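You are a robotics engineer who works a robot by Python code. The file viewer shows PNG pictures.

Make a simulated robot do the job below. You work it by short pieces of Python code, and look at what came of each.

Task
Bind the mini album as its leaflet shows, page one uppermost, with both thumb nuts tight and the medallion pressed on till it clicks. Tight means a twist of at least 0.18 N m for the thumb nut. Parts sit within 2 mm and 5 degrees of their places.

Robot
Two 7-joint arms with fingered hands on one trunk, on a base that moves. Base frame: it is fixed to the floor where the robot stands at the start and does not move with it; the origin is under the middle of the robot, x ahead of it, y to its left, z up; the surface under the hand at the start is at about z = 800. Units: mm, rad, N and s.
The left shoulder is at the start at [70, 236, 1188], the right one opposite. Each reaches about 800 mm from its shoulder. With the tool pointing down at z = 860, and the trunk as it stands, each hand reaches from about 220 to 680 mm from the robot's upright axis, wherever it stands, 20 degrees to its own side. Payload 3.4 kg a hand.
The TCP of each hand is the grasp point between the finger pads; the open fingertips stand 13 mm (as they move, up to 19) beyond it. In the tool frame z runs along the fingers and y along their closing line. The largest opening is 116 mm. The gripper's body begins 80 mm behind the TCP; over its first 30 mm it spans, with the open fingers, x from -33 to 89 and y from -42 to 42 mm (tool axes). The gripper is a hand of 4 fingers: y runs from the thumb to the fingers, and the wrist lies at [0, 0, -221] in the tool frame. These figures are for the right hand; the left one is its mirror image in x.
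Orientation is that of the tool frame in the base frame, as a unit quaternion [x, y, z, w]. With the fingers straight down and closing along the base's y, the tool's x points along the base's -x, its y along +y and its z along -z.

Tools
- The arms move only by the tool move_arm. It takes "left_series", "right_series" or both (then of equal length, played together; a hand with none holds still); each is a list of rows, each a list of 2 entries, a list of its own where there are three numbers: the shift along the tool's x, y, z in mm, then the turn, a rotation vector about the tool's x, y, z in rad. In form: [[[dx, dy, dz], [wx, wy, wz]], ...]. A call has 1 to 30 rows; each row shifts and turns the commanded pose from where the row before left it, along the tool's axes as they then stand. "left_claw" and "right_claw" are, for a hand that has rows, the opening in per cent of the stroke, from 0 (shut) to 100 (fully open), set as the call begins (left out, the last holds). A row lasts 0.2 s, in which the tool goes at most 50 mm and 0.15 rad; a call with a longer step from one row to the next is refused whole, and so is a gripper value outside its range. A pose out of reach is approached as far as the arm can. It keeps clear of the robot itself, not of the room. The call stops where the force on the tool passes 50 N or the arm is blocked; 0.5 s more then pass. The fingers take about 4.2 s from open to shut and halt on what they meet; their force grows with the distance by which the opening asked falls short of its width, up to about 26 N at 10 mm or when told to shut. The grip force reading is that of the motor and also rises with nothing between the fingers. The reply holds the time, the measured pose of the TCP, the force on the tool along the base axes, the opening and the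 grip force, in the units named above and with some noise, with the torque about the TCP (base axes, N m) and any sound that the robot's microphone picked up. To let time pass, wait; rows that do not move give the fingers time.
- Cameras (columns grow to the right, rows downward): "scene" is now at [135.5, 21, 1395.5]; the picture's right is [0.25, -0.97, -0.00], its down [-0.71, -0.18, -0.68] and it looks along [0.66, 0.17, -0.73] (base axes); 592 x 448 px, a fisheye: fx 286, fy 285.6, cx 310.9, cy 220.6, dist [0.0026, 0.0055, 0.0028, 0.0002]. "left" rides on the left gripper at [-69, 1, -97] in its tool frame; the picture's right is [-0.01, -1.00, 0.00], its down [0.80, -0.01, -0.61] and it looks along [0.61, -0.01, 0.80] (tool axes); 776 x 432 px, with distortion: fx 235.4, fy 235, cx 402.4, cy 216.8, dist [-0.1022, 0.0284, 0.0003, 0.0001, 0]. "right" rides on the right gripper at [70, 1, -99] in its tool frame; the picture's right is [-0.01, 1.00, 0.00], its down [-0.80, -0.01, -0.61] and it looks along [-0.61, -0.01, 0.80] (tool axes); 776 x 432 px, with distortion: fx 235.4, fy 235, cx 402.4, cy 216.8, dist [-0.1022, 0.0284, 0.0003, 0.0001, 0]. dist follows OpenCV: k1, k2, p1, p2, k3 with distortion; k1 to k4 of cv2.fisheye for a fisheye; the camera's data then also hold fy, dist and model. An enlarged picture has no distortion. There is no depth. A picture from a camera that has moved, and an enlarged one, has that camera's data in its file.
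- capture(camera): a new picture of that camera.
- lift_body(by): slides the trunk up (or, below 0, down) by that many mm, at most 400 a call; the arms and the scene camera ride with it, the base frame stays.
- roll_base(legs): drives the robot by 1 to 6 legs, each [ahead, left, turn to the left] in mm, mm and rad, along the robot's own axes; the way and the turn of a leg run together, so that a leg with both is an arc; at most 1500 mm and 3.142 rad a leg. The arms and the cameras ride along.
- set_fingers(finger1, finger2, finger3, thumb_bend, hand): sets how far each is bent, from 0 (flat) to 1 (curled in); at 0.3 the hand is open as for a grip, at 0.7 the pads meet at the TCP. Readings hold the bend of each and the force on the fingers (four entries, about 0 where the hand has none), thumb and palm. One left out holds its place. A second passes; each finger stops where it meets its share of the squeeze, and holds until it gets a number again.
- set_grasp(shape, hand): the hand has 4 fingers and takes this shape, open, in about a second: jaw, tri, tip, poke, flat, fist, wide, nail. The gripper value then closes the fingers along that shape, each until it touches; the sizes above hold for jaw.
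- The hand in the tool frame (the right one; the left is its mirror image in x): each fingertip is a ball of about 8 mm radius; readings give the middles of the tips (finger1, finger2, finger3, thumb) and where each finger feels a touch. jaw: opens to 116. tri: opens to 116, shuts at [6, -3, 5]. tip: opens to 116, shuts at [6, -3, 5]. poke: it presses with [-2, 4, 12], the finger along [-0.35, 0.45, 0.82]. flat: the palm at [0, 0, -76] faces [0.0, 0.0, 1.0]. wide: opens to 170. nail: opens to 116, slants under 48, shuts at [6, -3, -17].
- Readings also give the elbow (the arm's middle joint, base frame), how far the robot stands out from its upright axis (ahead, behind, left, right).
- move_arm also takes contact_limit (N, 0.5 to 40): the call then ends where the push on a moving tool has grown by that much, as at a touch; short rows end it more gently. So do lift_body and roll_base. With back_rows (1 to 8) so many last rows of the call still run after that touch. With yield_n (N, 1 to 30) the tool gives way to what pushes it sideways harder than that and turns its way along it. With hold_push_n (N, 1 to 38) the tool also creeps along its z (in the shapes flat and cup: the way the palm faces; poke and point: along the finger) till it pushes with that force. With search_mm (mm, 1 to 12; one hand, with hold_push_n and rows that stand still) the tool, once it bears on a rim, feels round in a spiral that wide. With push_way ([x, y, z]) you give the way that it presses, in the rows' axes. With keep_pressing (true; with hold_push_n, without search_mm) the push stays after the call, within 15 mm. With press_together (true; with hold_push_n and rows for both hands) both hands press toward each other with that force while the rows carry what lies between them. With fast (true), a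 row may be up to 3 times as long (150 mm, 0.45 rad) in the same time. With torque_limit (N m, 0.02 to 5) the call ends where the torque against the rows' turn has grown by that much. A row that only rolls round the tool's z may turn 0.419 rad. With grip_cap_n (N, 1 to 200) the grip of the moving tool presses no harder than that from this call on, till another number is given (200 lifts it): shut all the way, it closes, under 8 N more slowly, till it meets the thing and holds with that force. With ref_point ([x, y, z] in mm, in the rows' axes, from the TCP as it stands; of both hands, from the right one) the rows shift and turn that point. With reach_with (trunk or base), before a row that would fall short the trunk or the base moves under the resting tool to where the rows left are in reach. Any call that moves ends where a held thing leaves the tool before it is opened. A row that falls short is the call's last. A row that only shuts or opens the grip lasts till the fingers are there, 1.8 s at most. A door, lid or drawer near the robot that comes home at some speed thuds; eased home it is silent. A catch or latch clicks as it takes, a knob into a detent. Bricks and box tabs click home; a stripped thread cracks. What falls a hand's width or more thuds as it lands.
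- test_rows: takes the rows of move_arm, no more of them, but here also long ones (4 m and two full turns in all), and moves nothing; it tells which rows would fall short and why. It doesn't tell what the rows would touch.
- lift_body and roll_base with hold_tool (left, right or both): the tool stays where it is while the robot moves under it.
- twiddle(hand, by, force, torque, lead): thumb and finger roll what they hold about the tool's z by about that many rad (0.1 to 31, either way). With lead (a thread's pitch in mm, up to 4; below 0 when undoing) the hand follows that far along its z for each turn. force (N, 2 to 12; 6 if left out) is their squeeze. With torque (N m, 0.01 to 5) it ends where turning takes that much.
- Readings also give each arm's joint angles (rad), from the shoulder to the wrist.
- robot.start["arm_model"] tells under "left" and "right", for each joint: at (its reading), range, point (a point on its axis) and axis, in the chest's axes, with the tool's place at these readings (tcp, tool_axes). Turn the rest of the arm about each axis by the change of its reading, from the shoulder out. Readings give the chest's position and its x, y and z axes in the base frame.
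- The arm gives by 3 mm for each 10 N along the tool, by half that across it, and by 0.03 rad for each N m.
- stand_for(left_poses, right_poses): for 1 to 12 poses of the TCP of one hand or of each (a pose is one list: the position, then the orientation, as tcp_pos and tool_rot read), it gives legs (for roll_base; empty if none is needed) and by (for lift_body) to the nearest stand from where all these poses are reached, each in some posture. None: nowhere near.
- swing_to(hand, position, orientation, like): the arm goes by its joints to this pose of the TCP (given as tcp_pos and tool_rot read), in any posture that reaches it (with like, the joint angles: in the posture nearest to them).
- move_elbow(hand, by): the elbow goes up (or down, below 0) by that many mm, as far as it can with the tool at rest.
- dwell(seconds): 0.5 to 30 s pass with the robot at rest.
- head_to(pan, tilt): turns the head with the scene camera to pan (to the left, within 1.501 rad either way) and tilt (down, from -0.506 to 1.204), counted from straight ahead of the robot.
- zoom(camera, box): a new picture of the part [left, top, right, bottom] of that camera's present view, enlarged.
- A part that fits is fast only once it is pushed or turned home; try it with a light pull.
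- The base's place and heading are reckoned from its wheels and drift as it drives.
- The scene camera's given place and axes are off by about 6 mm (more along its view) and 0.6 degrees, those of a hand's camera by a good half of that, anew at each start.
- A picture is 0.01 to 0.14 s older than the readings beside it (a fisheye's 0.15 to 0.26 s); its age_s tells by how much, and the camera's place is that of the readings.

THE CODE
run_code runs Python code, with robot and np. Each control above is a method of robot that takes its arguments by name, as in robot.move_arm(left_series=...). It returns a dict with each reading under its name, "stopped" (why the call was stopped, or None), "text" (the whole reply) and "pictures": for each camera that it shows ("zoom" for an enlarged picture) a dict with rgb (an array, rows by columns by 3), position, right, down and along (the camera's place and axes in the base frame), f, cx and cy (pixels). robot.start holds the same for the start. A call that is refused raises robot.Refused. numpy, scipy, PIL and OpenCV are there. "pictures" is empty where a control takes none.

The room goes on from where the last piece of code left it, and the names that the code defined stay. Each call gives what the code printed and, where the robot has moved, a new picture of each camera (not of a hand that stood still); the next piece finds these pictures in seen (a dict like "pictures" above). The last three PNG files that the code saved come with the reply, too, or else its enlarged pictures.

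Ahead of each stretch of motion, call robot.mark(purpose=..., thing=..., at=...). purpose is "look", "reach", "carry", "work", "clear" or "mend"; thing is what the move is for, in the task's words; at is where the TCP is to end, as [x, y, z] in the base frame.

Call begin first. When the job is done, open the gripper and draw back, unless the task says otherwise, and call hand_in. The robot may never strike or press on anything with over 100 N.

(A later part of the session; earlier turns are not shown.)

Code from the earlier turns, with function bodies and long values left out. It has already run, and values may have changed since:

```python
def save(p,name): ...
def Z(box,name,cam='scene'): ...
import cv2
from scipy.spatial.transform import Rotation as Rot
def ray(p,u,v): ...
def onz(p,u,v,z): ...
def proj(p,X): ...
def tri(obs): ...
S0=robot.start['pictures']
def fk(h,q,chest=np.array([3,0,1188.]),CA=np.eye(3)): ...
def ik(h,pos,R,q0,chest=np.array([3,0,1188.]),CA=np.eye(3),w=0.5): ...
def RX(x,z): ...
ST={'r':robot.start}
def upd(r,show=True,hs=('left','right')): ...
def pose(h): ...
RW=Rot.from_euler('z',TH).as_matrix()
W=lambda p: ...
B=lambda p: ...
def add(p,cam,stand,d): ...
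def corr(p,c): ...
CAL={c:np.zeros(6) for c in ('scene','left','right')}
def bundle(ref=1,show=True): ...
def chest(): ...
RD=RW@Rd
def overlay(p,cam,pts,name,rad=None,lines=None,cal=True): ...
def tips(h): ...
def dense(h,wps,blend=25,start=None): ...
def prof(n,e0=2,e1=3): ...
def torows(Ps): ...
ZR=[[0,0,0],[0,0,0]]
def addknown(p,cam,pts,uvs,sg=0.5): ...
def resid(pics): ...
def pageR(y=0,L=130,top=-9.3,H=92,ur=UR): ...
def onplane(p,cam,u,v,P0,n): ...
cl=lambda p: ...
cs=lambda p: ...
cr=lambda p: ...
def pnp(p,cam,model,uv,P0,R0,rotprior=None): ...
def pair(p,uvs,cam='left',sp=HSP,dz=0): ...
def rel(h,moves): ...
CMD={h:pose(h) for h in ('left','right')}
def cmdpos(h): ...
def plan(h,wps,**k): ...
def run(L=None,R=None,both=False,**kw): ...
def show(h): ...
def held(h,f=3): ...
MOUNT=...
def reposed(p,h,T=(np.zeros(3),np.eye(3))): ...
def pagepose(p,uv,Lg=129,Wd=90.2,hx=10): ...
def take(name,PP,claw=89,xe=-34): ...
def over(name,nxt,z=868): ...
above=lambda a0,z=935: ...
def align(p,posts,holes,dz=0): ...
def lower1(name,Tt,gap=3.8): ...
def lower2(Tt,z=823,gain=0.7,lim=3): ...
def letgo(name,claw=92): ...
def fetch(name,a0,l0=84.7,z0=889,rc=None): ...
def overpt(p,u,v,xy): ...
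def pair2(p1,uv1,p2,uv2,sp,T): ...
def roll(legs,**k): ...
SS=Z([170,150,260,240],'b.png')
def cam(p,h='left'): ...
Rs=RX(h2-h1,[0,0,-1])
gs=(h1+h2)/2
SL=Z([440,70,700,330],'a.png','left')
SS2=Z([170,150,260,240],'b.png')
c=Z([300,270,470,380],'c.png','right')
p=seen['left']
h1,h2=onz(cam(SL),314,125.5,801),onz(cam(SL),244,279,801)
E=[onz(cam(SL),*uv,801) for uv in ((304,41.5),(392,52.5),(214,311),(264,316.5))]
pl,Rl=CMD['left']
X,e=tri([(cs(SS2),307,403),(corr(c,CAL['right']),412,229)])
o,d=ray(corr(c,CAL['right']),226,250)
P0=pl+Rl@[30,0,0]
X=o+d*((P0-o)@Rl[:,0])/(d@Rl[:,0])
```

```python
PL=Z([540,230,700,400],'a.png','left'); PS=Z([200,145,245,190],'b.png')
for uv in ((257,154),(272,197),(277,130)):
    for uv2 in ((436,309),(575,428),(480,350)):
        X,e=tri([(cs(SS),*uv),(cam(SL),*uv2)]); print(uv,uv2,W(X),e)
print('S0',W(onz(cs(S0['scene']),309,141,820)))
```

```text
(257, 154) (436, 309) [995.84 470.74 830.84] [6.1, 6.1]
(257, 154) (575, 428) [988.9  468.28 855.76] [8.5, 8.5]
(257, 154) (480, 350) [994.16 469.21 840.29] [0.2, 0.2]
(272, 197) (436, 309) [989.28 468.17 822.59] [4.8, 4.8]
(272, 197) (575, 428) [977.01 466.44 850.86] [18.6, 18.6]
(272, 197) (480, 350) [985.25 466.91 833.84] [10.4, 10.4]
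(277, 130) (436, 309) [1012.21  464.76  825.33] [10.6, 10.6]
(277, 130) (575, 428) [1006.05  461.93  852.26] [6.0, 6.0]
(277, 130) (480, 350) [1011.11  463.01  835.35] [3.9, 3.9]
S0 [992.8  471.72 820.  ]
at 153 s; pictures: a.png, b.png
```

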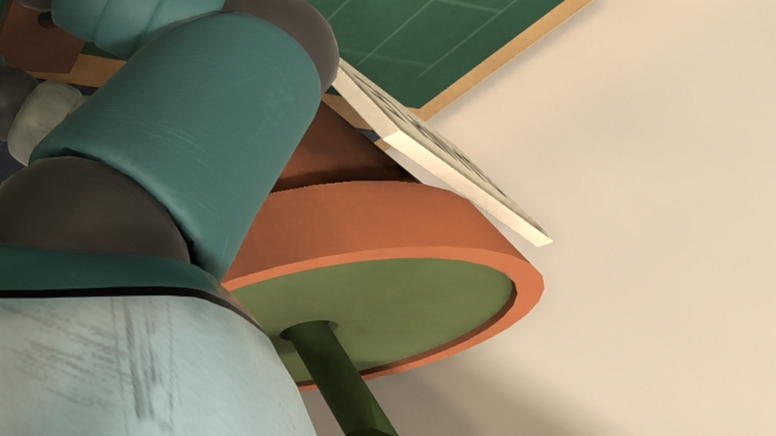

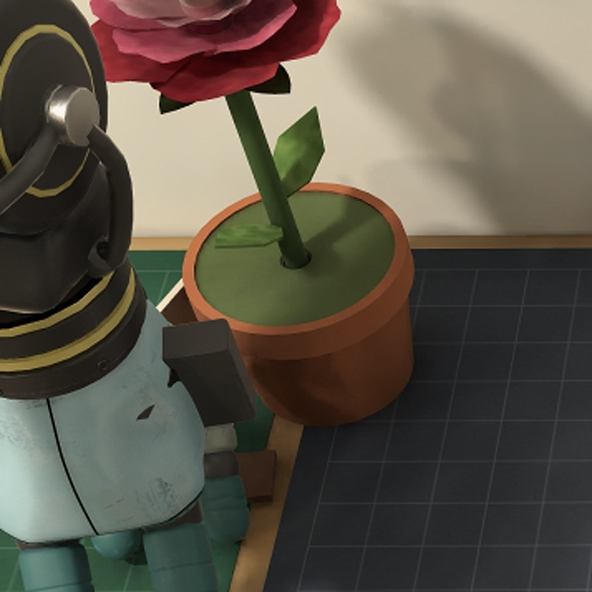

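```python
Rs=RX((E[2]+E[3])/2-(E[0]+E[1])/2,[0,0,-1]); gs=(h1+h2)/2-24*Rs[:,0]; print(W(gs),W(Rs[:,0]))
robot.mark(purpose='mend',thing='spine strip',at=[gs[0],gs[1],790])
p,M=CMD['left']
r=run(plan('left',[(p+[0,0,30],M),(B([W(gs)[0]-51,W(gs)[1]+3,835]),Rs)],step=20,blend=15),None)
roll([[50,0,0]])
SL=Z([300,110,500,280],'a.png','left'); SS=Z([160,160,250,250],'b.png')
```

```text
[942.94 500.56 801.  ] [ 0.16 -0.99  0.  ]
t 154.3 stopped: None {}
  left [892.4 503.2 835. ] err [ 0.5 -0.4  0. ] [0. 0. 0.] F [ 0.2 -0.2 -0.9] w 32.6 ff [0.0, 0.0, 0.0, 0.0, 0.1, 0.0] touch None
None [375.7, 94.8, -0.202] 156.1
left [940.8  503.56 835.  ] [941.59 502.95 835.12]
right [ 856.71  -51.24 1009.8 ] [ 857.13  -52.68 1009.72]
at 157 s; pictures: scene, right, left, a.png, b.png
```

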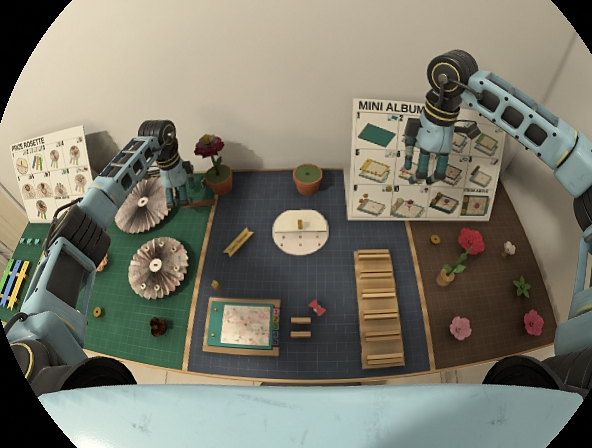

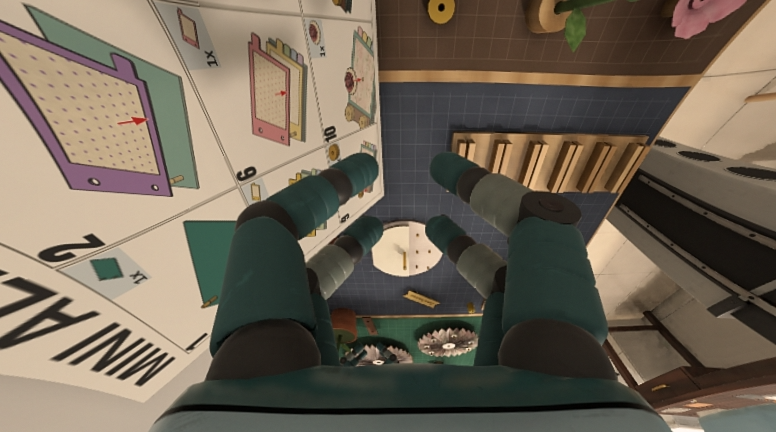

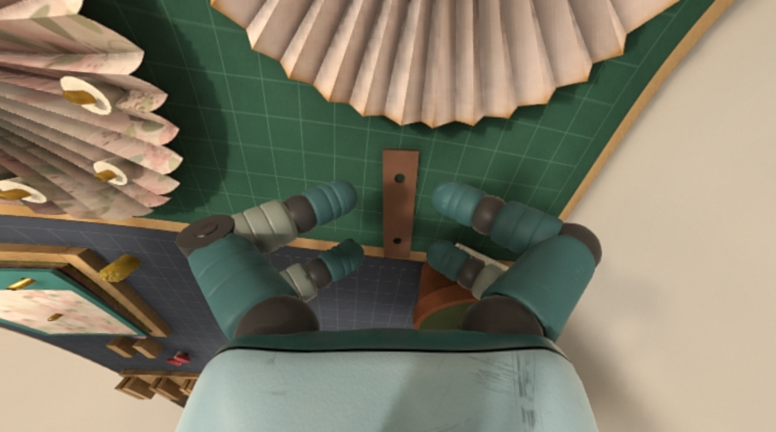

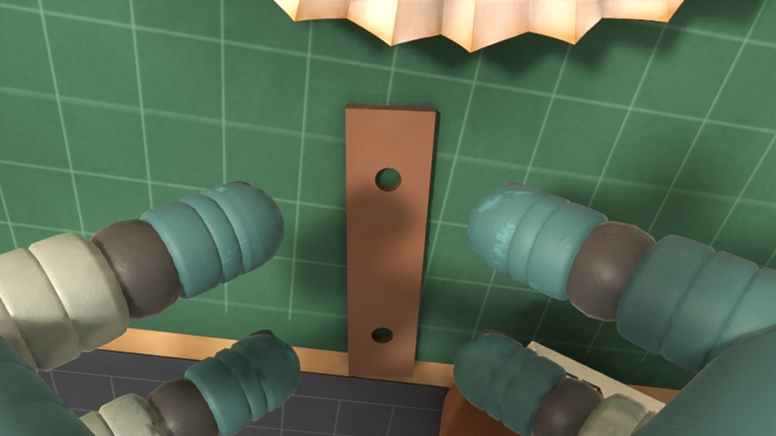

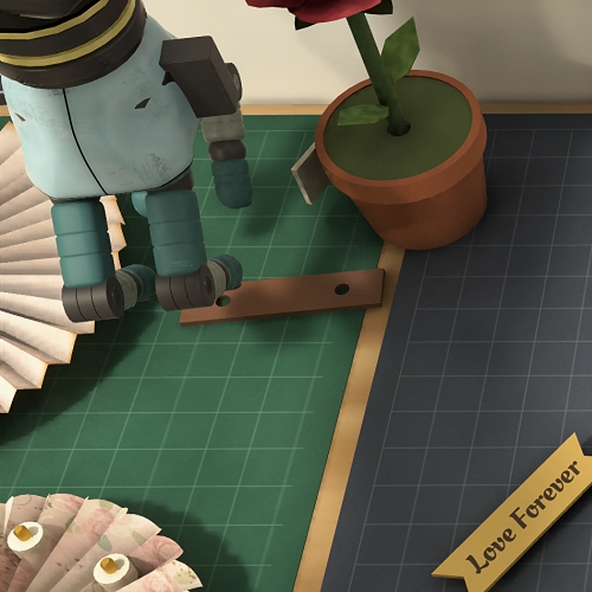

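```python
h1,h2=onz(cam(SL),388,179.5,801),onz(cam(SL),382,335,801); E=[onz(cam(SL),*uv,801) for uv in ((345.5,108),(436,111),(349,376),(413.5,377))]
print(W(h1),W(h2),np.linalg.norm(h1-h2),[W(x) for x in E])
Rs=RX((E[2]+E[3])/2-(E[0]+E[1])/2+h2-h1,[0,0,-1]); cs_=(h1+h2)/2
lab=onz(cam(SL),531,342,840); lab2=onz(cam(SL),665,405,840); X,e=tri([(cam(SL),531,342),(cs(SS),291,170)]); print('label',W(X),e)
print('in strip frame: label',Rs.T@(lab-cs_),Rs.T@(lab2-cs_),Rs.T@(X-cs_),'rosette',[Rs.T@(onz(cam(SL),*uv,818)-cs_) for uv in ((392,45),(471,51),(573,44))], 'end',Rs.T@(E[0]-cs_))
print(W(cs_),np.degrees(Rot.from_matrix(CMD['left'][1].T@Rs).as_rotvec()))
```

```text
[943.09 505.45 801.  ] [949.83 450.05 801.  ] 55.81436417040962 [array([929.84, 523.01, 801.  ]), array([951.79, 525.79, 801.  ]), array([941.54, 429.49, 801.  ]), array([963.39, 432.44, 801.  ])]
label [991.34 476.23 832.  ] [7.6, 7.6]
in strip frame: label [ -7.32 -34.28 -39.  ] [ 13.59 -72.79 -39.  ] [  7.02 -44.36 -31.  ] rosette [array([-66.9 ,   0.37, -17.  ]), array([-66.34, -15.61, -17.  ]), array([-68.47, -35.91, -17.  ])] end [-46.96  10.95   0.  ]
[946.46 477.75 801.  ] [-0.16  0.01  1.86]
at 157 s; pictures: none, as the robot has not moved
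```

```python
print(Rs.T@(onz(cam(SL),531,342,816)-cs_),tri([(cam(SL),531,342),(cs(SS),309,205)])[1])
gs=cs_-21*Rs[:,0]; gs[2]=795
robot.mark(purpose='reach',thing='spine strip',at=(gs-[0,0,6]).tolist())
r=run(plan('left',[(gs+[0,0,22],Rs),(gs,Rs)],step=8,blend=10),None,contact_limit=3)
SL=Z([300,110,500,300],'a.png','left')
```

```text
[ 15.24 -43.04 -15.  ] [0.4, 0.4]
t 159.2 stopped: None {}
  left [944.95 497.67 793.6 ] err [ 1.1 -0.9 -1.4] [-0.2 -0.1  0.2] F [-0.1 -0.2  0. ] w 32.6 ff [0.0, 0.0, 0.0, 0.0, 0.0, 0.0] touch None
at 159 s; pictures: scene, left, a.png
```

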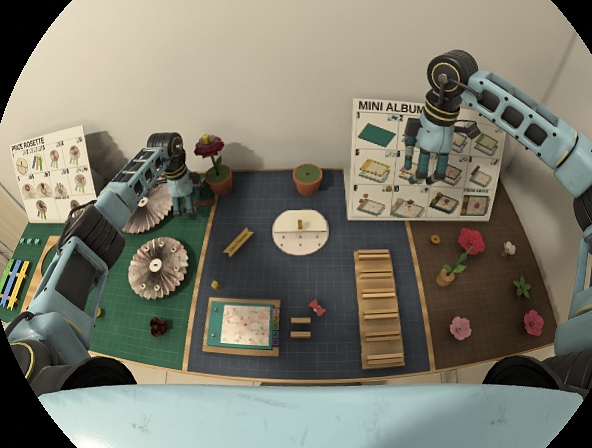

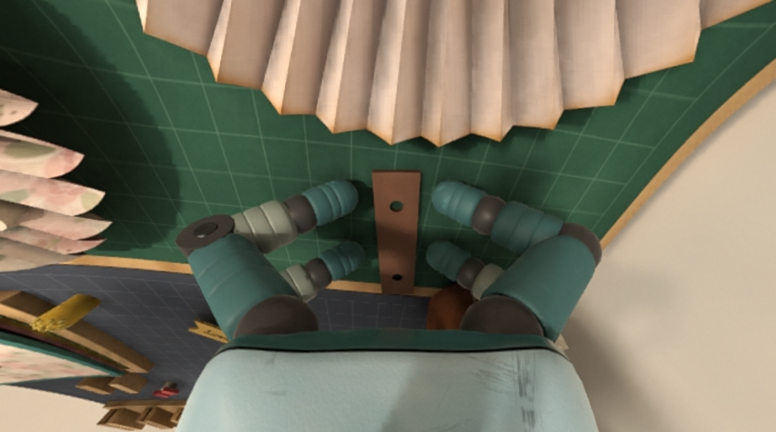

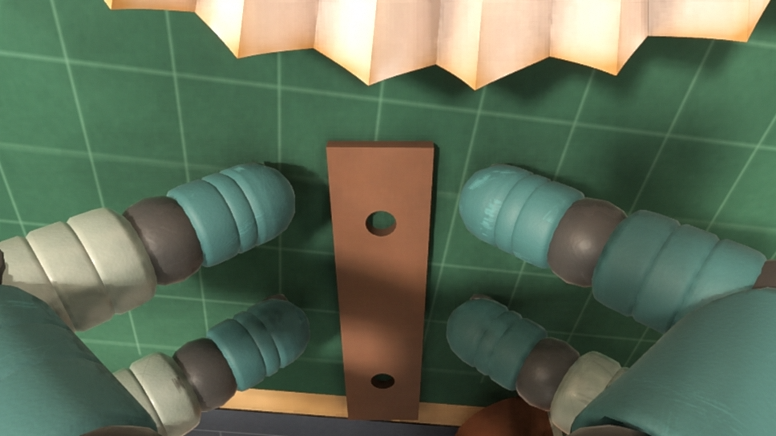

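```python
r=run([[[0,-0.4,1.5],[0,0,0]]]+[ZR]*4,None,hold_push_n=3)
print(r['left_fingertips'])
assert r['left_mean force'][2]>1 or r['left_force'][2]>1.5
r=run([ZR]*8,None,left_claw=0,grip_cap_n=5,hold_push_n=3)
print(r['left_fingertips'])
SL=Z([300,110,500,300],'a.png','left')
```

```text
t 160.5 stopped: None {}
  left [943.89 498.88 792.2 ] err [0. 0. 0.] [0. 0. 0.] F [-0.1  0.3  2.3] w 32.9 ff [0.5, 0.0, 0.1, 0.0, 2.6, 0.0] touch [[-18.4, 23.4, -8.5], None, None, [-19.0, -23.5, -8.2]]
[[-19.2, 24.2, -16.6], [19.1, 25.1, -17.0], [18.9, -23.9, -16.9], [-17.9, -23.6, -16.7]]
t 163.1 stopped: None {}
  left [944.77 498.55 793.  ] err [0. 0. 0.] [0. 0. 0.] F [0.6 0.1 3.6] w 11.5 ff [4.5, 4.6, 3.9, 0.0, 5.8, 0.1] touch [[-21.3, 12.0, -8.4], [15.6, 10.9, -9.1], [20.8, -10.8, -10.1], [-16.4, -9.5, -8.7]]
[[-19.2, 14.3, -17.8], [18.6, 13.5, -18.3], [18.6, -14.0, -18.2], [-18.5, -13.1, -18.1]]
at 163 s; pictures: scene, left, a.png
```

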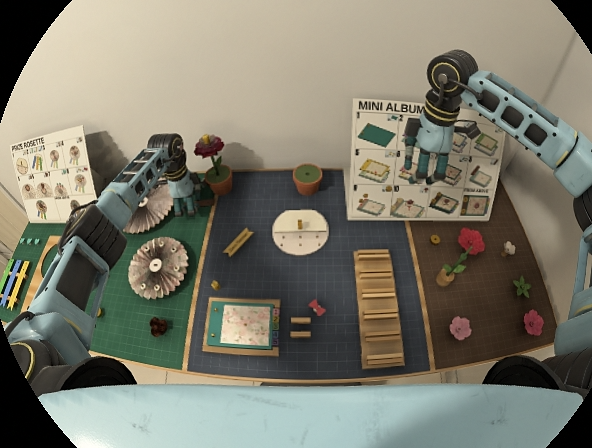

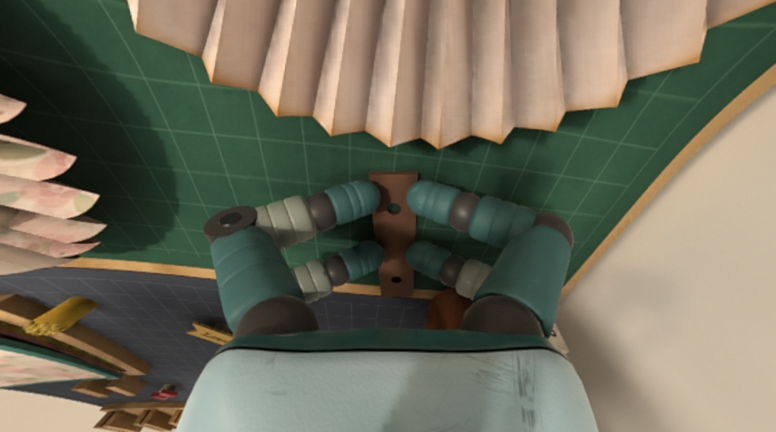

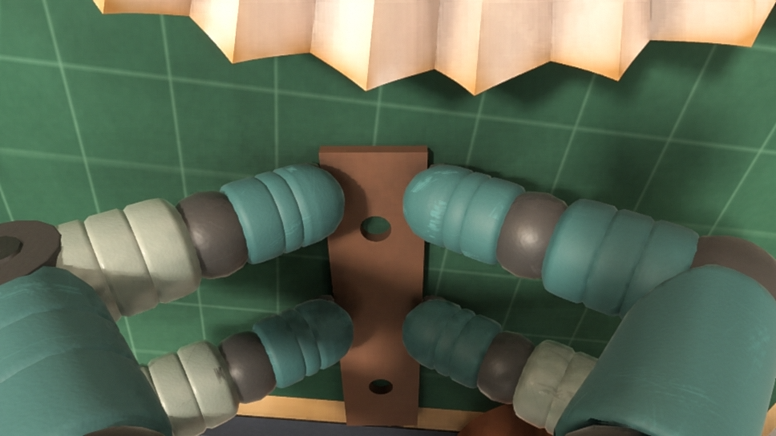

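```python
p,M=CMD['left']
robot.mark(purpose='carry',thing='spine strip',at=(p+[0,0,70]).tolist())
rowsL=[[[0,0,-d],[0,0,0]] for d in (4,6,8,8,8,8,8,8,8,4)]
r=run(rowsL,plan('right',[(B([815,-132,985]),RD)],n=10))
print(r['left_fingertips'])
SL=Z([300,150,500,320],'a.png','left'); NR=Z([320,40,480,160],'b.png','right')
```

```text
t 165.6 stopped: None {}
  left [943.42 498.69 860.  ] err [-1.6 -0.  -3. ] [0. 0. 0.] F [-0.7 -0.4 -0.6] w 11.6 ff [3.9, 4.8, 3.2, 0.0, 4.9, 0.0] touch [[-21.7, 11.8, -9.5], [16.0, 10.9, -9.1], [22.7, -10.4, -9.3], [-16.3, -10.0, -9.3]]
  right [ 814.9  -133.12  983.6 ] err [-0.1 -1.1 -1.4] [ 0.1 -0.2  0.1] F [ 0.5 -0.3 -0.5] w 23.9 ff [0.0, 0.0, 0.1, 0.0, 0.0, 0.0] touch None
[[-19.2, 14.3, -17.8], [18.6, 13.5, -18.3], [18.6, -14.0, -18.2], [-19.6, -13.0, -17.5]]
at 166 s; pictures: scene, right, left, a.png, b.png
```

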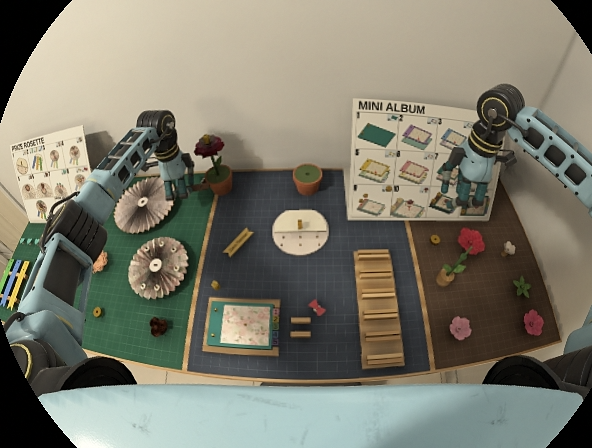

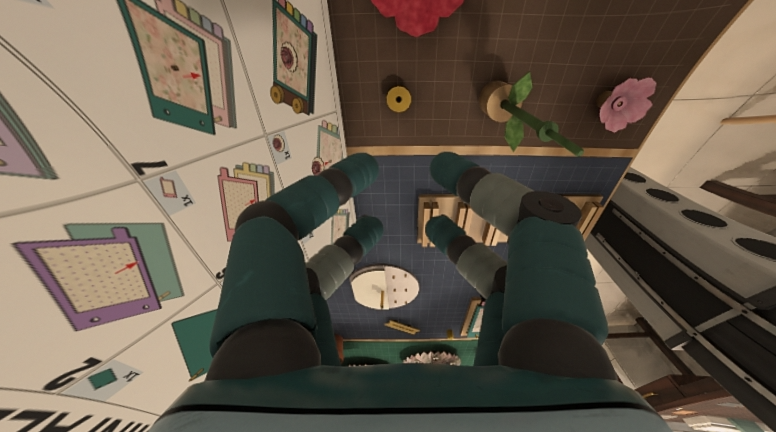

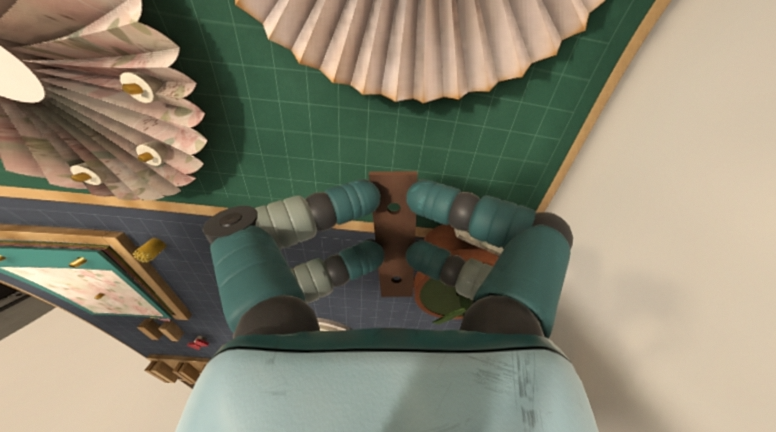

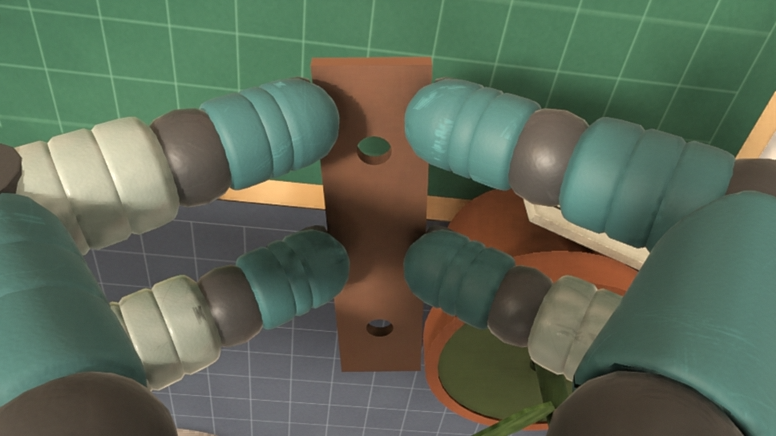

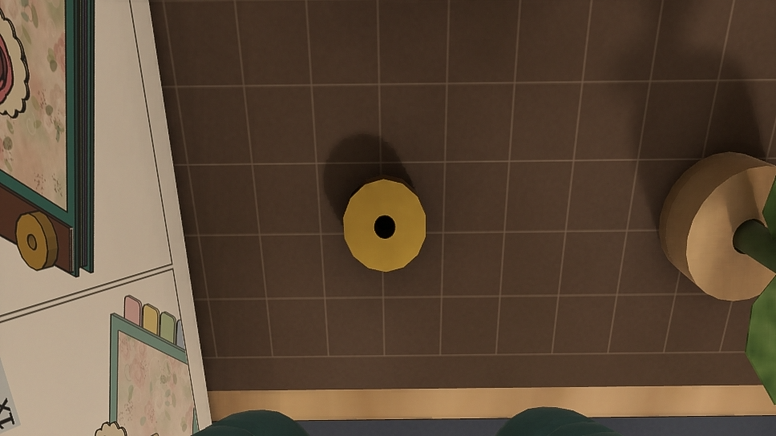

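```python
NS=Z([410,215,460,265],'c.png')
n1=onz(cam(NR,'right'),384.7,226.5,811); print(W(n1),np.linalg.norm(onz(cam(NR,'right'),343,226,811)-onz(cam(NR,'right'),426.5,226,811)),'leaflet foot',W(onz(cam(NR,'right'),185,226,800)))
robot.mark(purpose='reach',thing='thumb nut',at=[n1[0],n1[1]+19,814])
r=upd(robot.set_grasp(shape='tip',hand='right'),False); print(r['right_fingertips'])
r=run(None,plan('right',[(B([W(n1)[0],W(n1)[1]+19,900]),RD)],n=12),right_claw=35)
print(r['right_fingertips'],r['right_bend'])
```

```text
[ 818.47 -148.01  811.  ] 25.939732777664837 leaflet foot [ 883.13 -146.64  800.  ]
[[19.3, 63.8, 5.1], [-19.1, 64.3, 5.1], [-18.9, -63.8, 4.5], [18.8, -64.4, 5.1]]
t 169.3 stopped: None {}
  right [ 819.57 -128.49  900.5 ] err [1.1 0.5 0.5] [-0.  -0.2  0.1] F [ 0.5  0.5 -0.3] w 41.1 ff [0.1, 0.0, 0.0, 0.1, 0.0, 0.0] touch None
[[19.3, 28.0, 5.4], [-19.3, 27.0, 3.5], [-19.5, -28.5, 4.7], [19.5, -28.1, 3.6]] [0.56, 0.56, 0.56, 0.56]
at 169 s; pictures: scene, right, c.png
```

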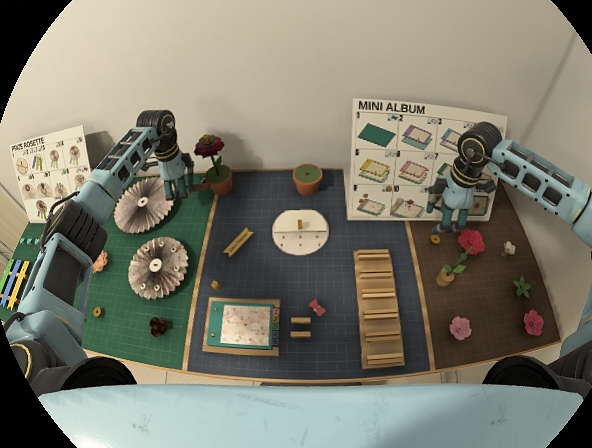

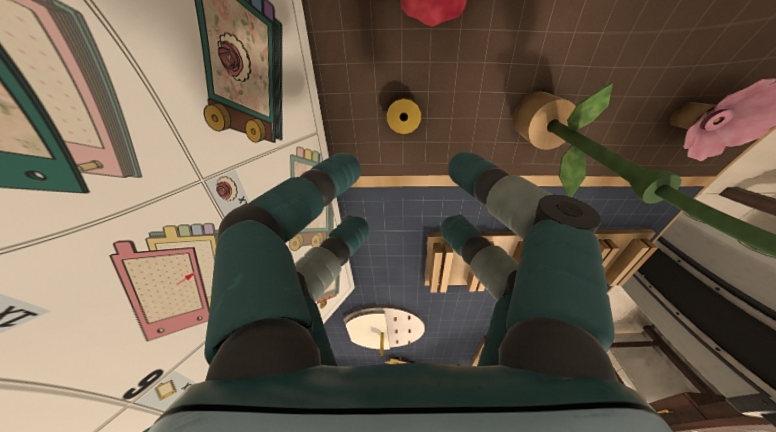

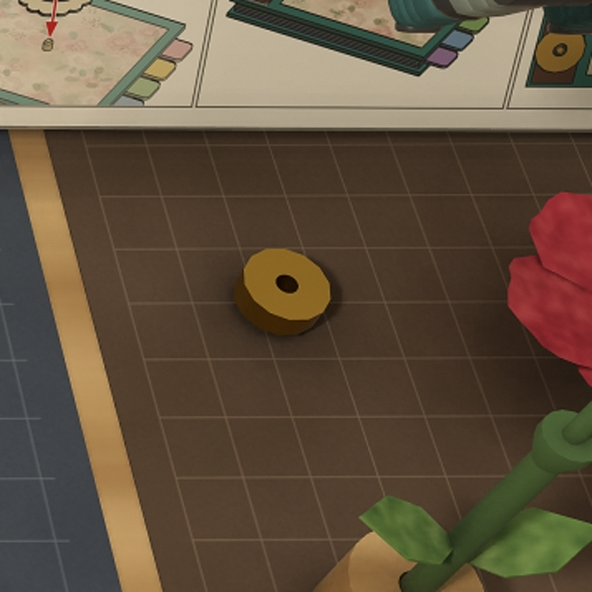

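```python
NR2=Z([320,80,490,190],'b.png','right')
def yellow_center(p,uv0,rad):
    im=p['rgb'].astype(float); u0,v0=[int(x) for x in uv0]; sub=im[max(v0-rad,0):v0+rad,max(u0-rad,0):u0+rad]
    m=((sub[...,0]>1.8*sub[...,2])&(sub[...,1]>1.5*sub[...,2])&(sub[...,0]>90)).astype(np.uint8)
    cn,hi=cv2.findContours(m,cv2.RETR_CCOMP,cv2.CHAIN_APPROX_NONE); i=max(range(len(cn)),key=lambda i:cv2.contourArea(cn[i]))
    kids=[j for j in range(len(cn)) if hi[0][j][3]==i]; j=max(kids,key=lambda j:cv2.contourArea(cn[j]))
    e=cv2.fitEllipse(cn[j]); return np.array(e[0])+[max(u0-rad,0),max(v0-rad,0)],e[1],cv2.fitEllipse(cn[i])[1]
uv,eh,eo=yellow_center(NR2,proj(cam(NR2,'right'),n1)[0],90); print(uv,eh,eo)
n1=onz(cam(NR2,'right'),*uv,810.5); print(W(n1))
overlay(reposed(NR2,'right',(np.zeros(3),np.eye(3))),'right',[np.array(t) for t in ST['r']['right_fingertips']],'b.png',8)
g=n1-19.3*RD[:,0]; g[2]=822
r=run(None,plan('right',[(g,RD)],step=20))
NR3=Z([320,100,490,210],'a.png','right')
```

```text
[383.04 156.01] (34.2453498840332, 36.21254348754883) (130.5015411376953, 137.68447875976562)
[ 817.36 -148.68  810.5 ]
t 171.2 stopped: None {}
  right [ 817.94 -129.54  822.5 ] err [ 0.6 -0.2  0.5] [ 0.1 -0.2  0.1] F [-0.6  0.7  0.3] w 41.1 ff [0.0, 0.1, 0.0, 0.0, 0.1, 0.0] touch None
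at 171 s; pictures: scene, right, b.png, a.png
```

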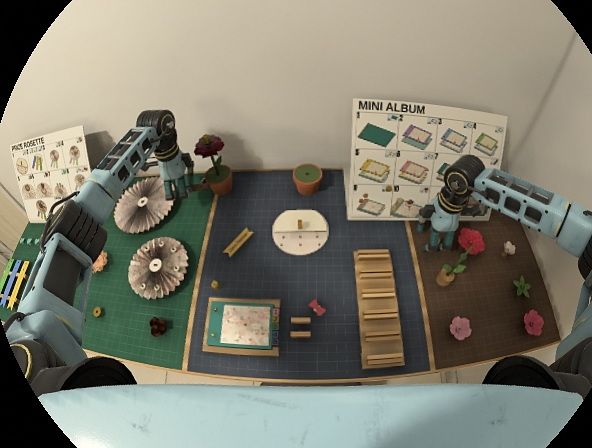

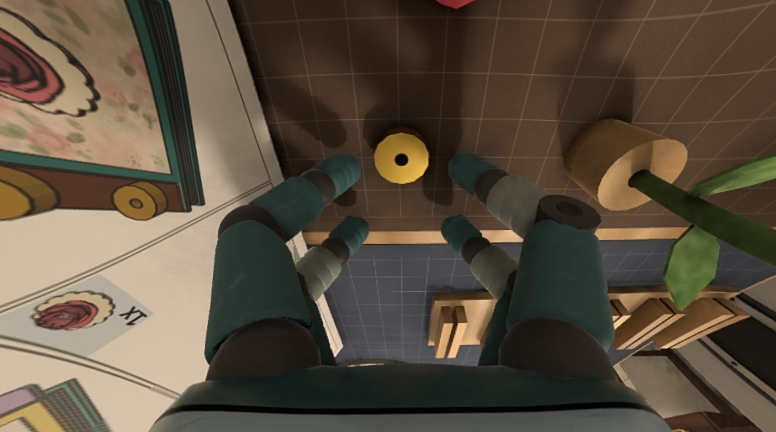

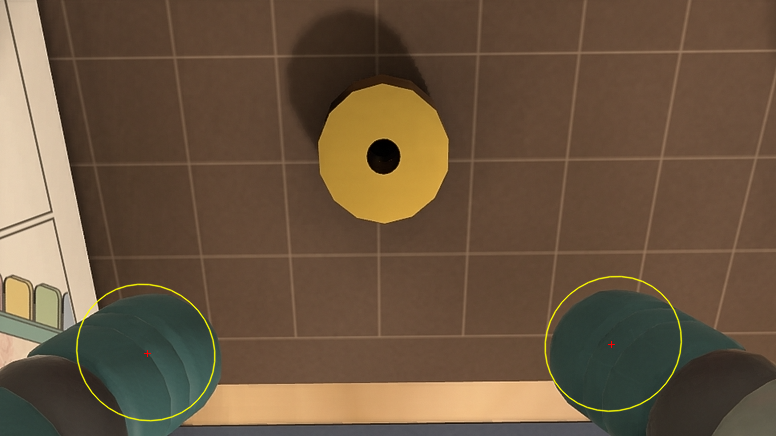

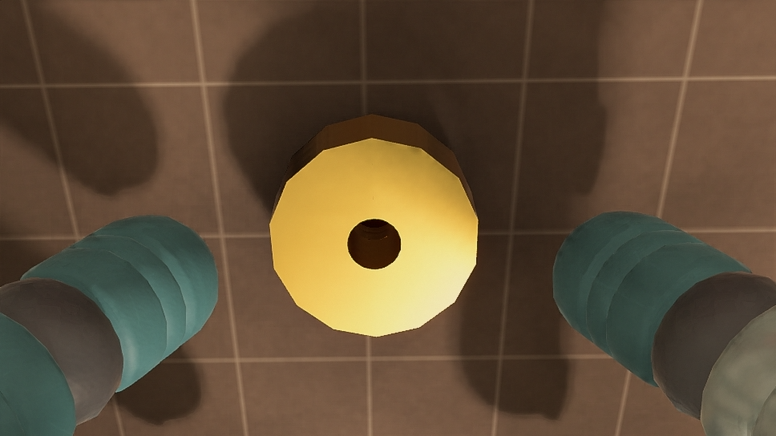

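```python
Mr=MOUNT['right'][1]; MOUNT['right']=(MOUNT['right'][0]-1.4*Mr[:,1]-0.55*Mr[:,0],Mr)
def tcam(p,h): return corr(reposed(p,h),CAL[h])
q=tcam(NR3,'right')
for z in (10,12,14):
    print(z,onz(q,374.5,244,z),np.linalg.norm(onz(q,371.5,138.5,z)-onz(q,376,337,z)),np.linalg.norm(onz(q,270.5,240,z)-onz(q,478,238,z)))
print('tips',onz(q,155,278,5),onz(q,617,275,4.5))
o,d=ray(q,371,114); A=onz(q,371.5,138.5,12); print('nut height',(o+d*(A[0]-o[0])/d[0])[2]-12)
print('grid',[np.linalg.norm(onz(q,226,237,z)-onz(q,515,233,z))/2 for z in (20,22,24)])
```

```text
10 [21.88 -1.27 10.  ] 25.589855708173197 25.17637494206141
12 [21.   -1.27 12.  ] 26.08960784811961 25.668052089321353
14 [20.11 -1.27 14.  ] 26.589359988066008 26.159729236581303
tips [ 20.03 -27.33   5.  ] [20.2  27.33  4.5 ]
nut height 9.366853913672983
grid [np.float64(19.189913183377552), np.float64(19.531339761301826), np.float64(19.872766339226107)]
at 171 s; pictures: none, as the robot has not moved
```

```python
r=run(None,[[[0.4,-1.3,3],[0,0,0]],[[0,0,3],[0,0,0]],[[0,0,1.5],[0,0,0]]]+[[[0,0,0.6],[0,0,0]]]*9,contact_limit=1.5)
print(W(cmdpos('right')))
q=tcam(Z([320,100,490,210],'a.png','right'),'right')
```

```text
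t 173.3 stopped: stopped in row 8 (right hand): the force on the tool changed by as much as was asked; the commanded pose now lies on the row's line, as far along as the tool got {'stopped in row 8 (right hand)': "the force on the tool changed by as much as was asked; the commanded pose now lies on the row's line, as far along as the tool got"}
  right [ 819.54 -130.85  814.4 ] err [0. 0. 0.] [0. 0. 0.] F [-0.   1.  -0.4] w 41.3 ff [0.1, 0.1, 0.0, 0.0, 0.0, 0.0] touch None
[ 818.4  -130.33  813.67]
at 173 s; pictures: scene, right, a.png
```

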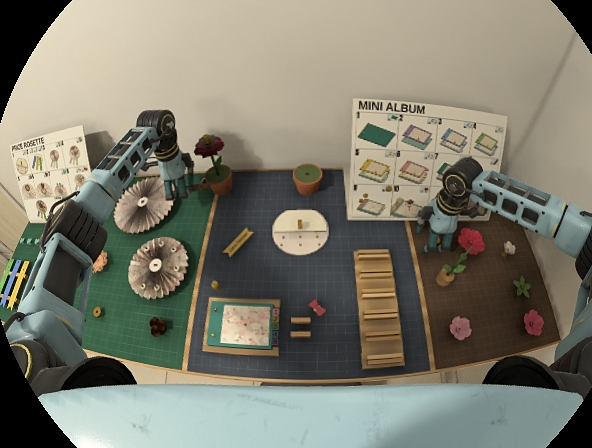

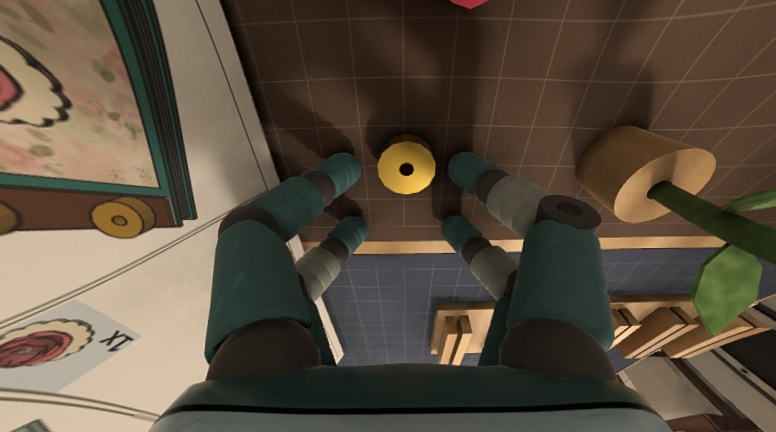

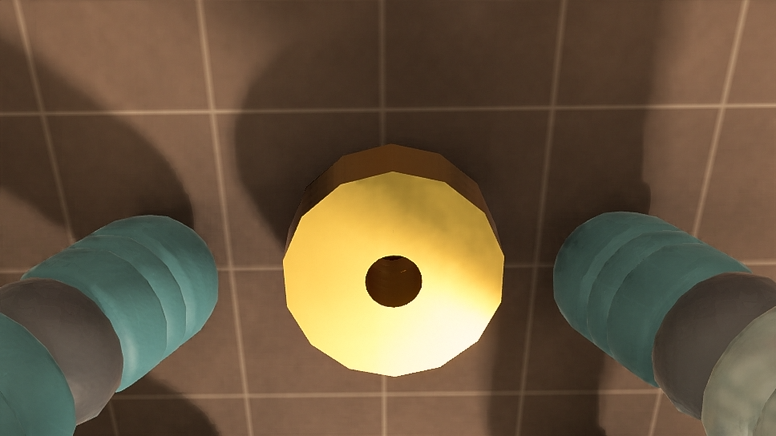

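```python
for z in (2,4,6):
    print(z,onz(q,393.7,281,z),np.linalg.norm(onz(q,393,171.5,z)-onz(q,395,376.5,z)),np.linalg.norm(onz(q,283,262,z)-onz(q,502,302,z)))
print('grid',[np.linalg.norm(onz(q,229,269,z)-onz(q,540,266,z))/2 for z in (13,15,17)])
```

```text
2 [20.87  0.92  2.  ] 25.711349481196038 25.854130930366484
4 [19.89  0.97  4.  ] 26.256022669204707 26.401828822588563
6 [18.91  1.01  6.  ] 26.80069585721338 26.949526714810645
grid [np.float64(19.829231513790866), np.float64(20.20546139412283), np.float64(20.581691274454794)]
at 173 s; pictures: none, as the robot has not moved
```

```python
r=run(None,[[[0.3,0.7,0.5],[0,0,0]]]+[ZR]*6,right_claw=0,grip_cap_n=8)
print(r['right_fingertips'],r['right_finger_force'])
q=tcam(Z([320,100,490,250],'a.png','right'),'right')
```

```text
t 176.6 stopped: None {}
  right [ 818.79 -131.2   812.8 ] err [-0.  -0.1 -1.1] [-0.1  0.1  0. ] F [0.2 0.3 1.3] w 17.0 ff [4.5, 0.0, 0.0, 0.0, 3.0, 0.0] touch [[20.1, 15.9, 7.3], None, None, [21.1, -11.4, 4.0]]
[[19.0, 18.8, 4.0], [-19.2, 10.9, 2.7], [-19.2, -3.2, 2.6], [19.3, -17.8, 3.2]] 3.6
at 177 s; pictures: scene, right, a.png
```

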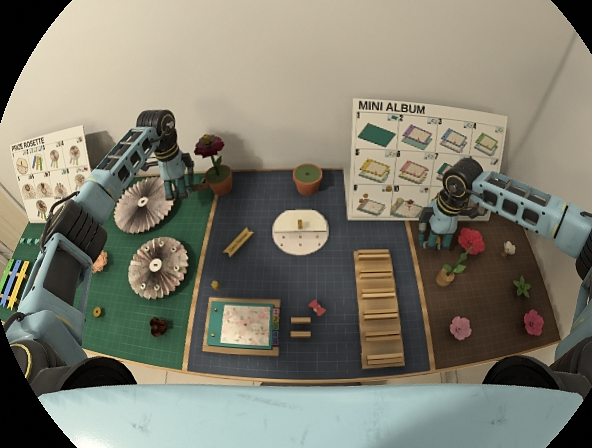

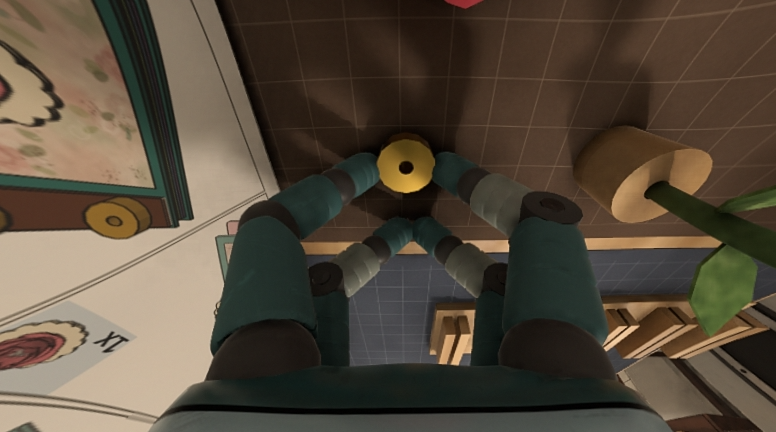

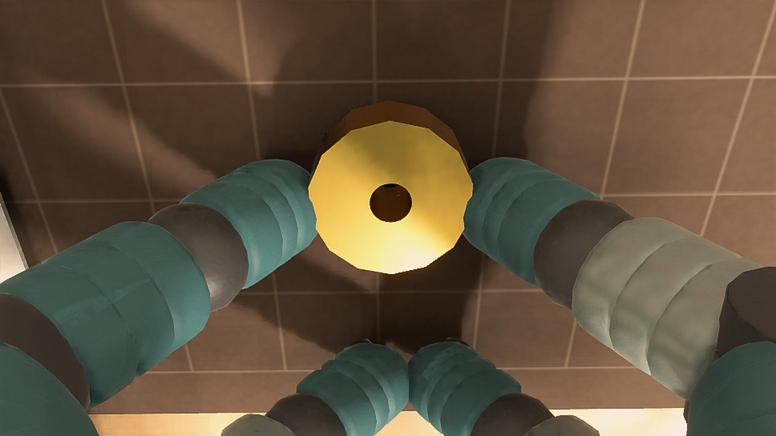

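```python
p,M=CMD['right']; pl,Ml=CMD['left']
for a0,l0 in ((210,300),(210,350),(210,400),(230,370)):
    ch=B([a0,l0,1188]); print(a0,l0)
    for h,pp,yaw in (('right',[585,386,835],0),('right',[640,386,835],0),('right',[640,386,835],45),('right',[659,367,835],-90),('left',[590,367,815],90),('left',[634,367,815],-90),('left',[583,774,815],0),('left',[612,300,835],0),('left',[585,348,835],0)):
        q,e,m=ik(h,B(pp),Rot.from_euler('z',yaw,degrees=True).as_matrix()@RD,np.array(ST['r'][h+'_joint angles']),ch,RW); print('  ',h,pp,yaw,q,round(e,1),round(m,2))
robot.mark(purpose='carry',thing='thumb nut',at=B([780,20,900]).tolist())
r=run(None,plan('right',[(p+[0,0,60],M),(B([780,20,900]),RD)],step=30,blend=30,e0=4),grip_cap_n=14,right_claw=0)
print(r['right_fingertips'])
q=tcam(Z([320,100,490,250],'a.png','right'),'right')
```

```text
210 300
   right [585, 386, 835] 0 [ 1.33  0.   -1.74  1.48 -1.8   1.38  1.52] 0.0 0.41
   right [640, 386, 835] 0 [ 1.32 -0.05 -1.7   1.24 -1.77  1.38  1.32] 0.0 0.35
   right [640, 386, 835] 45 [ 1.33 -0.05 -1.71  1.24 -1.76  1.38  0.54] 0.0 0.35
   right [659, 367, 835] -90 [ 1.14 -0.   -1.45  1.22 -2.01  1.54  2.78] 0.0 0.22
   left [590, 367, 815] 90 [ 0.79  0.5  -1.22  1.88 -2.23  1.69  2.79] 0.0 0.22
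   left [634, 367, 815] -90 [ 1.24  0.49 -1.66  1.7  -1.89  1.38 -0.31] 0.0 0.63
   left [583, 774, 815] 0 [ 0.84  1.53 -1.29  1.74 -1.68  1.13  0.23] 0.0 0.77
   left [612, 300, 835] 0 [ 1.28  0.3  -1.67  1.67 -1.86  1.42  1.4 ] 0.0 0.58
   left [585, 348, 835] 0 [ 1.26  0.49 -1.67  1.89 -1.91  1.43  1.44] 0.0 0.58
210 350
   right [585, 386, 835] 0 [ 1.36  0.18 -1.76  1.66 -1.8   1.36  1.52] 0.0 0.58
   right [640, 386, 835] 0 [ 1.35  0.14 -1.73  1.43 -1.76  1.36  1.34] 0.0 0.54
   right [640, 386, 835] 45 [ 1.36  0.13 -1.74  1.43 -1.75  1.35  0.55] 0.0 0.54
   right [659, 367, 835] -90 [ 1.12  0.18 -1.42  1.41 -2.02  1.56  2.77] 0.0 0.23
   left [590, 367, 815] 90 [ 0.8   0.33 -1.24  1.76 -2.27  1.72  2.83] 0.0 0.17
   left [634, 367, 815] -90 [ 1.25  0.32 -1.67  1.59 -1.88  1.38 -0.26] 0.0 0.63
   left [583, 774, 815] 0 [ 0.84  1.49 -1.29  1.87 -1.76  1.16  0.4 ] 0.0 0.65
   left [612, 300, 835] 0 [ 1.28  0.12 -1.67  1.51 -1.85  1.43  1.42] 0.0 0.53
   left [585, 348, 835] 0 [ 1.28  0.32 -1.69  1.77 -1.88  1.43  1.49] 0.0 0.58
210 400
   right [585, 386, 835] 0 [ 1.36  0.36 -1.77  1.81 -1.83  1.36  1.5 ] 0.0 0.65
   right [640, 386, 835] 0 [ 1.36  0.31 -1.74  1.59 -1.78  1.35  1.32] 0.0 0.66
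   right [640, 386, 835] 45 [ 1.37  0.31 -1.75  1.59 -1.77  1.34  0.53] 0.0 0.66
   right [659, 367, 835] -90 [ 1.12  0.35 -1.42  1.55 -1.99  1.55  2.75] 0.0 0.26
   left [590, 367, 815] 90 [ 0.82  0.16 -1.26  1.62 -2.31  1.73  2.85] 0.0 0.15
   left [634, 367, 815] -90 [ 1.25  0.15 -1.67  1.44 -1.86  1.39 -0.24] 0.0 0.55
   left [583, 774, 815] 0 [ 0.85  1.43 -1.29  1.96 -1.84  1.21  0.57] 0.0 0.55
   left [612, 300, 835] 0 [ 1.26 -0.06 -1.65  1.31 -1.85  1.44  1.4 ] 0.0 0.34
   left [585, 348, 835] 0 [ 1.28  0.14 -1.69  1.61 -1.86  1.43  1.51] 0.0 0.54
230 370
   right [585, 386, 835] 0 [ 1.36  0.26 -1.78  1.8  -1.83  1.37  1.58] 0.0 0.64
   right [640, 386, 835] 0 [ 1.36  0.23 -1.75  1.59 -1.78  1.36  1.4 ] 0.0 0.63
   right [640, 386, 835] 45 [ 1.37  0.23 -1.76  1.59 -1.77  1.35  0.62] 0.0 0.63
   right [659, 367, 835] -90 [ 1.05  0.27 -1.37  1.56 -2.07  1.61  2.8 ] 0.0 0.2
   left [590, 367, 815] 90 [ 0.76  0.27 -1.24  1.78 -2.33  1.76  2.87] 0.0 0.13
   left [634, 367, 815] -90 [ 1.25  0.28 -1.69  1.62 -1.89  1.38 -0.18] 0.0 0.62
   left [583, 774, 815] 0 [ 0.83  1.54 -1.31  1.98 -1.8   1.14  0.49] 0.0 0.53
   left [612, 300, 835] 0 [ 1.28  0.07 -1.68  1.52 -1.86  1.43  1.48] 0.0 0.47
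   left [585, 348, 835] 0 [ 1.28  0.25 -1.71  1.78 -1.89  1.43  1.57] 0.0 0.58
t 179.3 stopped: None {}
  right [778.59  21.24 898.  ] err [-1.4  1.2 -2. ] [0.2 0.1 0.4] F [-0.4 -0.4 -0.9] w 15.4 ff [4.9, 0.0, 0.1, 0.1, 4.9, 0.0] touch [[20.6, 13.1, 3.7], None, None, [21.0, -12.1, 3.5]]
[[19.0, 18.8, 4.0], [-19.1, 9.3, 3.1], [-19.9, -1.6, 3.0], [19.2, -17.3, 4.9]]
at 179 s; pictures: scene, right, a.png
```

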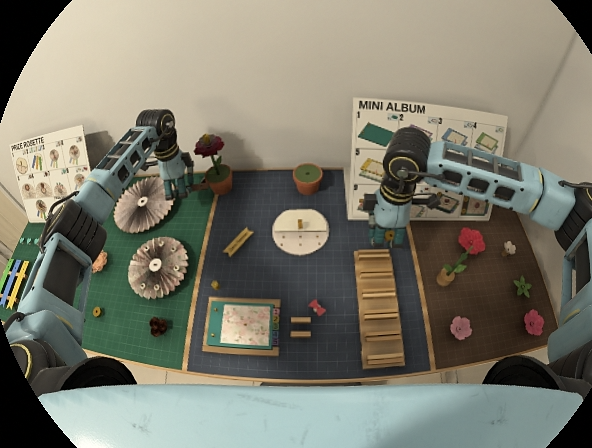

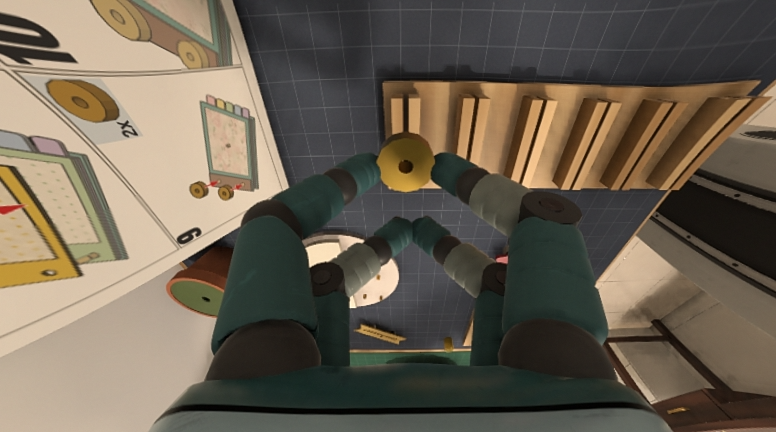

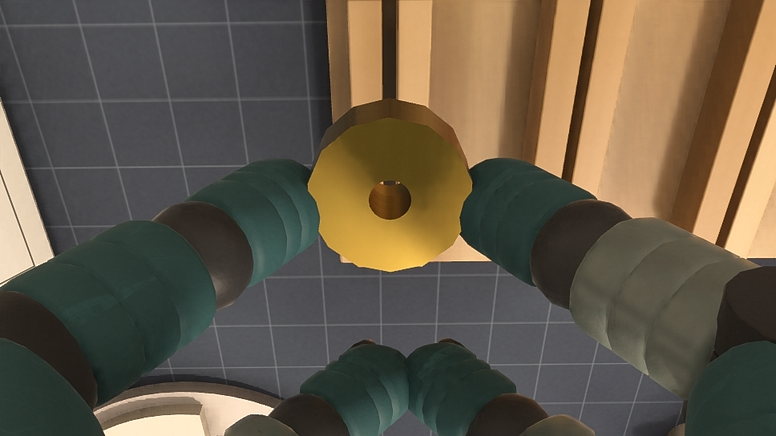

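```python
lc=W(onz(cs(seen['scene']),101,222,800)); print('other leaflet corner',lc); assert lc[0]>860
robot.mark(purpose='carry',thing='spine strip',at=B([632,367,850]).tolist())
roll([[-134,192,0]]); show('left'); show('right')
JS=Z([245,215,365,305],'a.png')
```

```text
other leaflet corner [887.07 816.63 800.  ]
None [274.4, 313.9, -0.201] 181.1
left [810.09 693.11 859.9 ] [810.61 692.59 859.15]
right [644.44 215.19 897.8 ] [644.5  215.14 898.  ]
  left [810.09 693.11 859.9 ] err [-0.3  0.3  0.4] [0. 0. 0.] F [ 0.3 -0.1  0.1] w 11.4 ff [4.8, 4.4, 3.6, 0.0, 5.7, 0.0] touch [[-20.7, 11.2, -8.7], [16.5, 11.3, -9.3], [20.2, -10.6, -8.7], [-15.8, -10.2, -8.8]]
  right [644.44 215.19 897.8 ] err [-0.   0.  -0.1] [0. 0. 0.] F [ 0.  -0.2 -0.6] w 15.4 ff [4.9, 0.0, 0.0, 0.1, 4.9, 0.1] touch [[20.2, 13.0, 4.1], None, None, [21.4, -11.4, 2.8]]
at 182 s; pictures: scene, right, left, a.png
```

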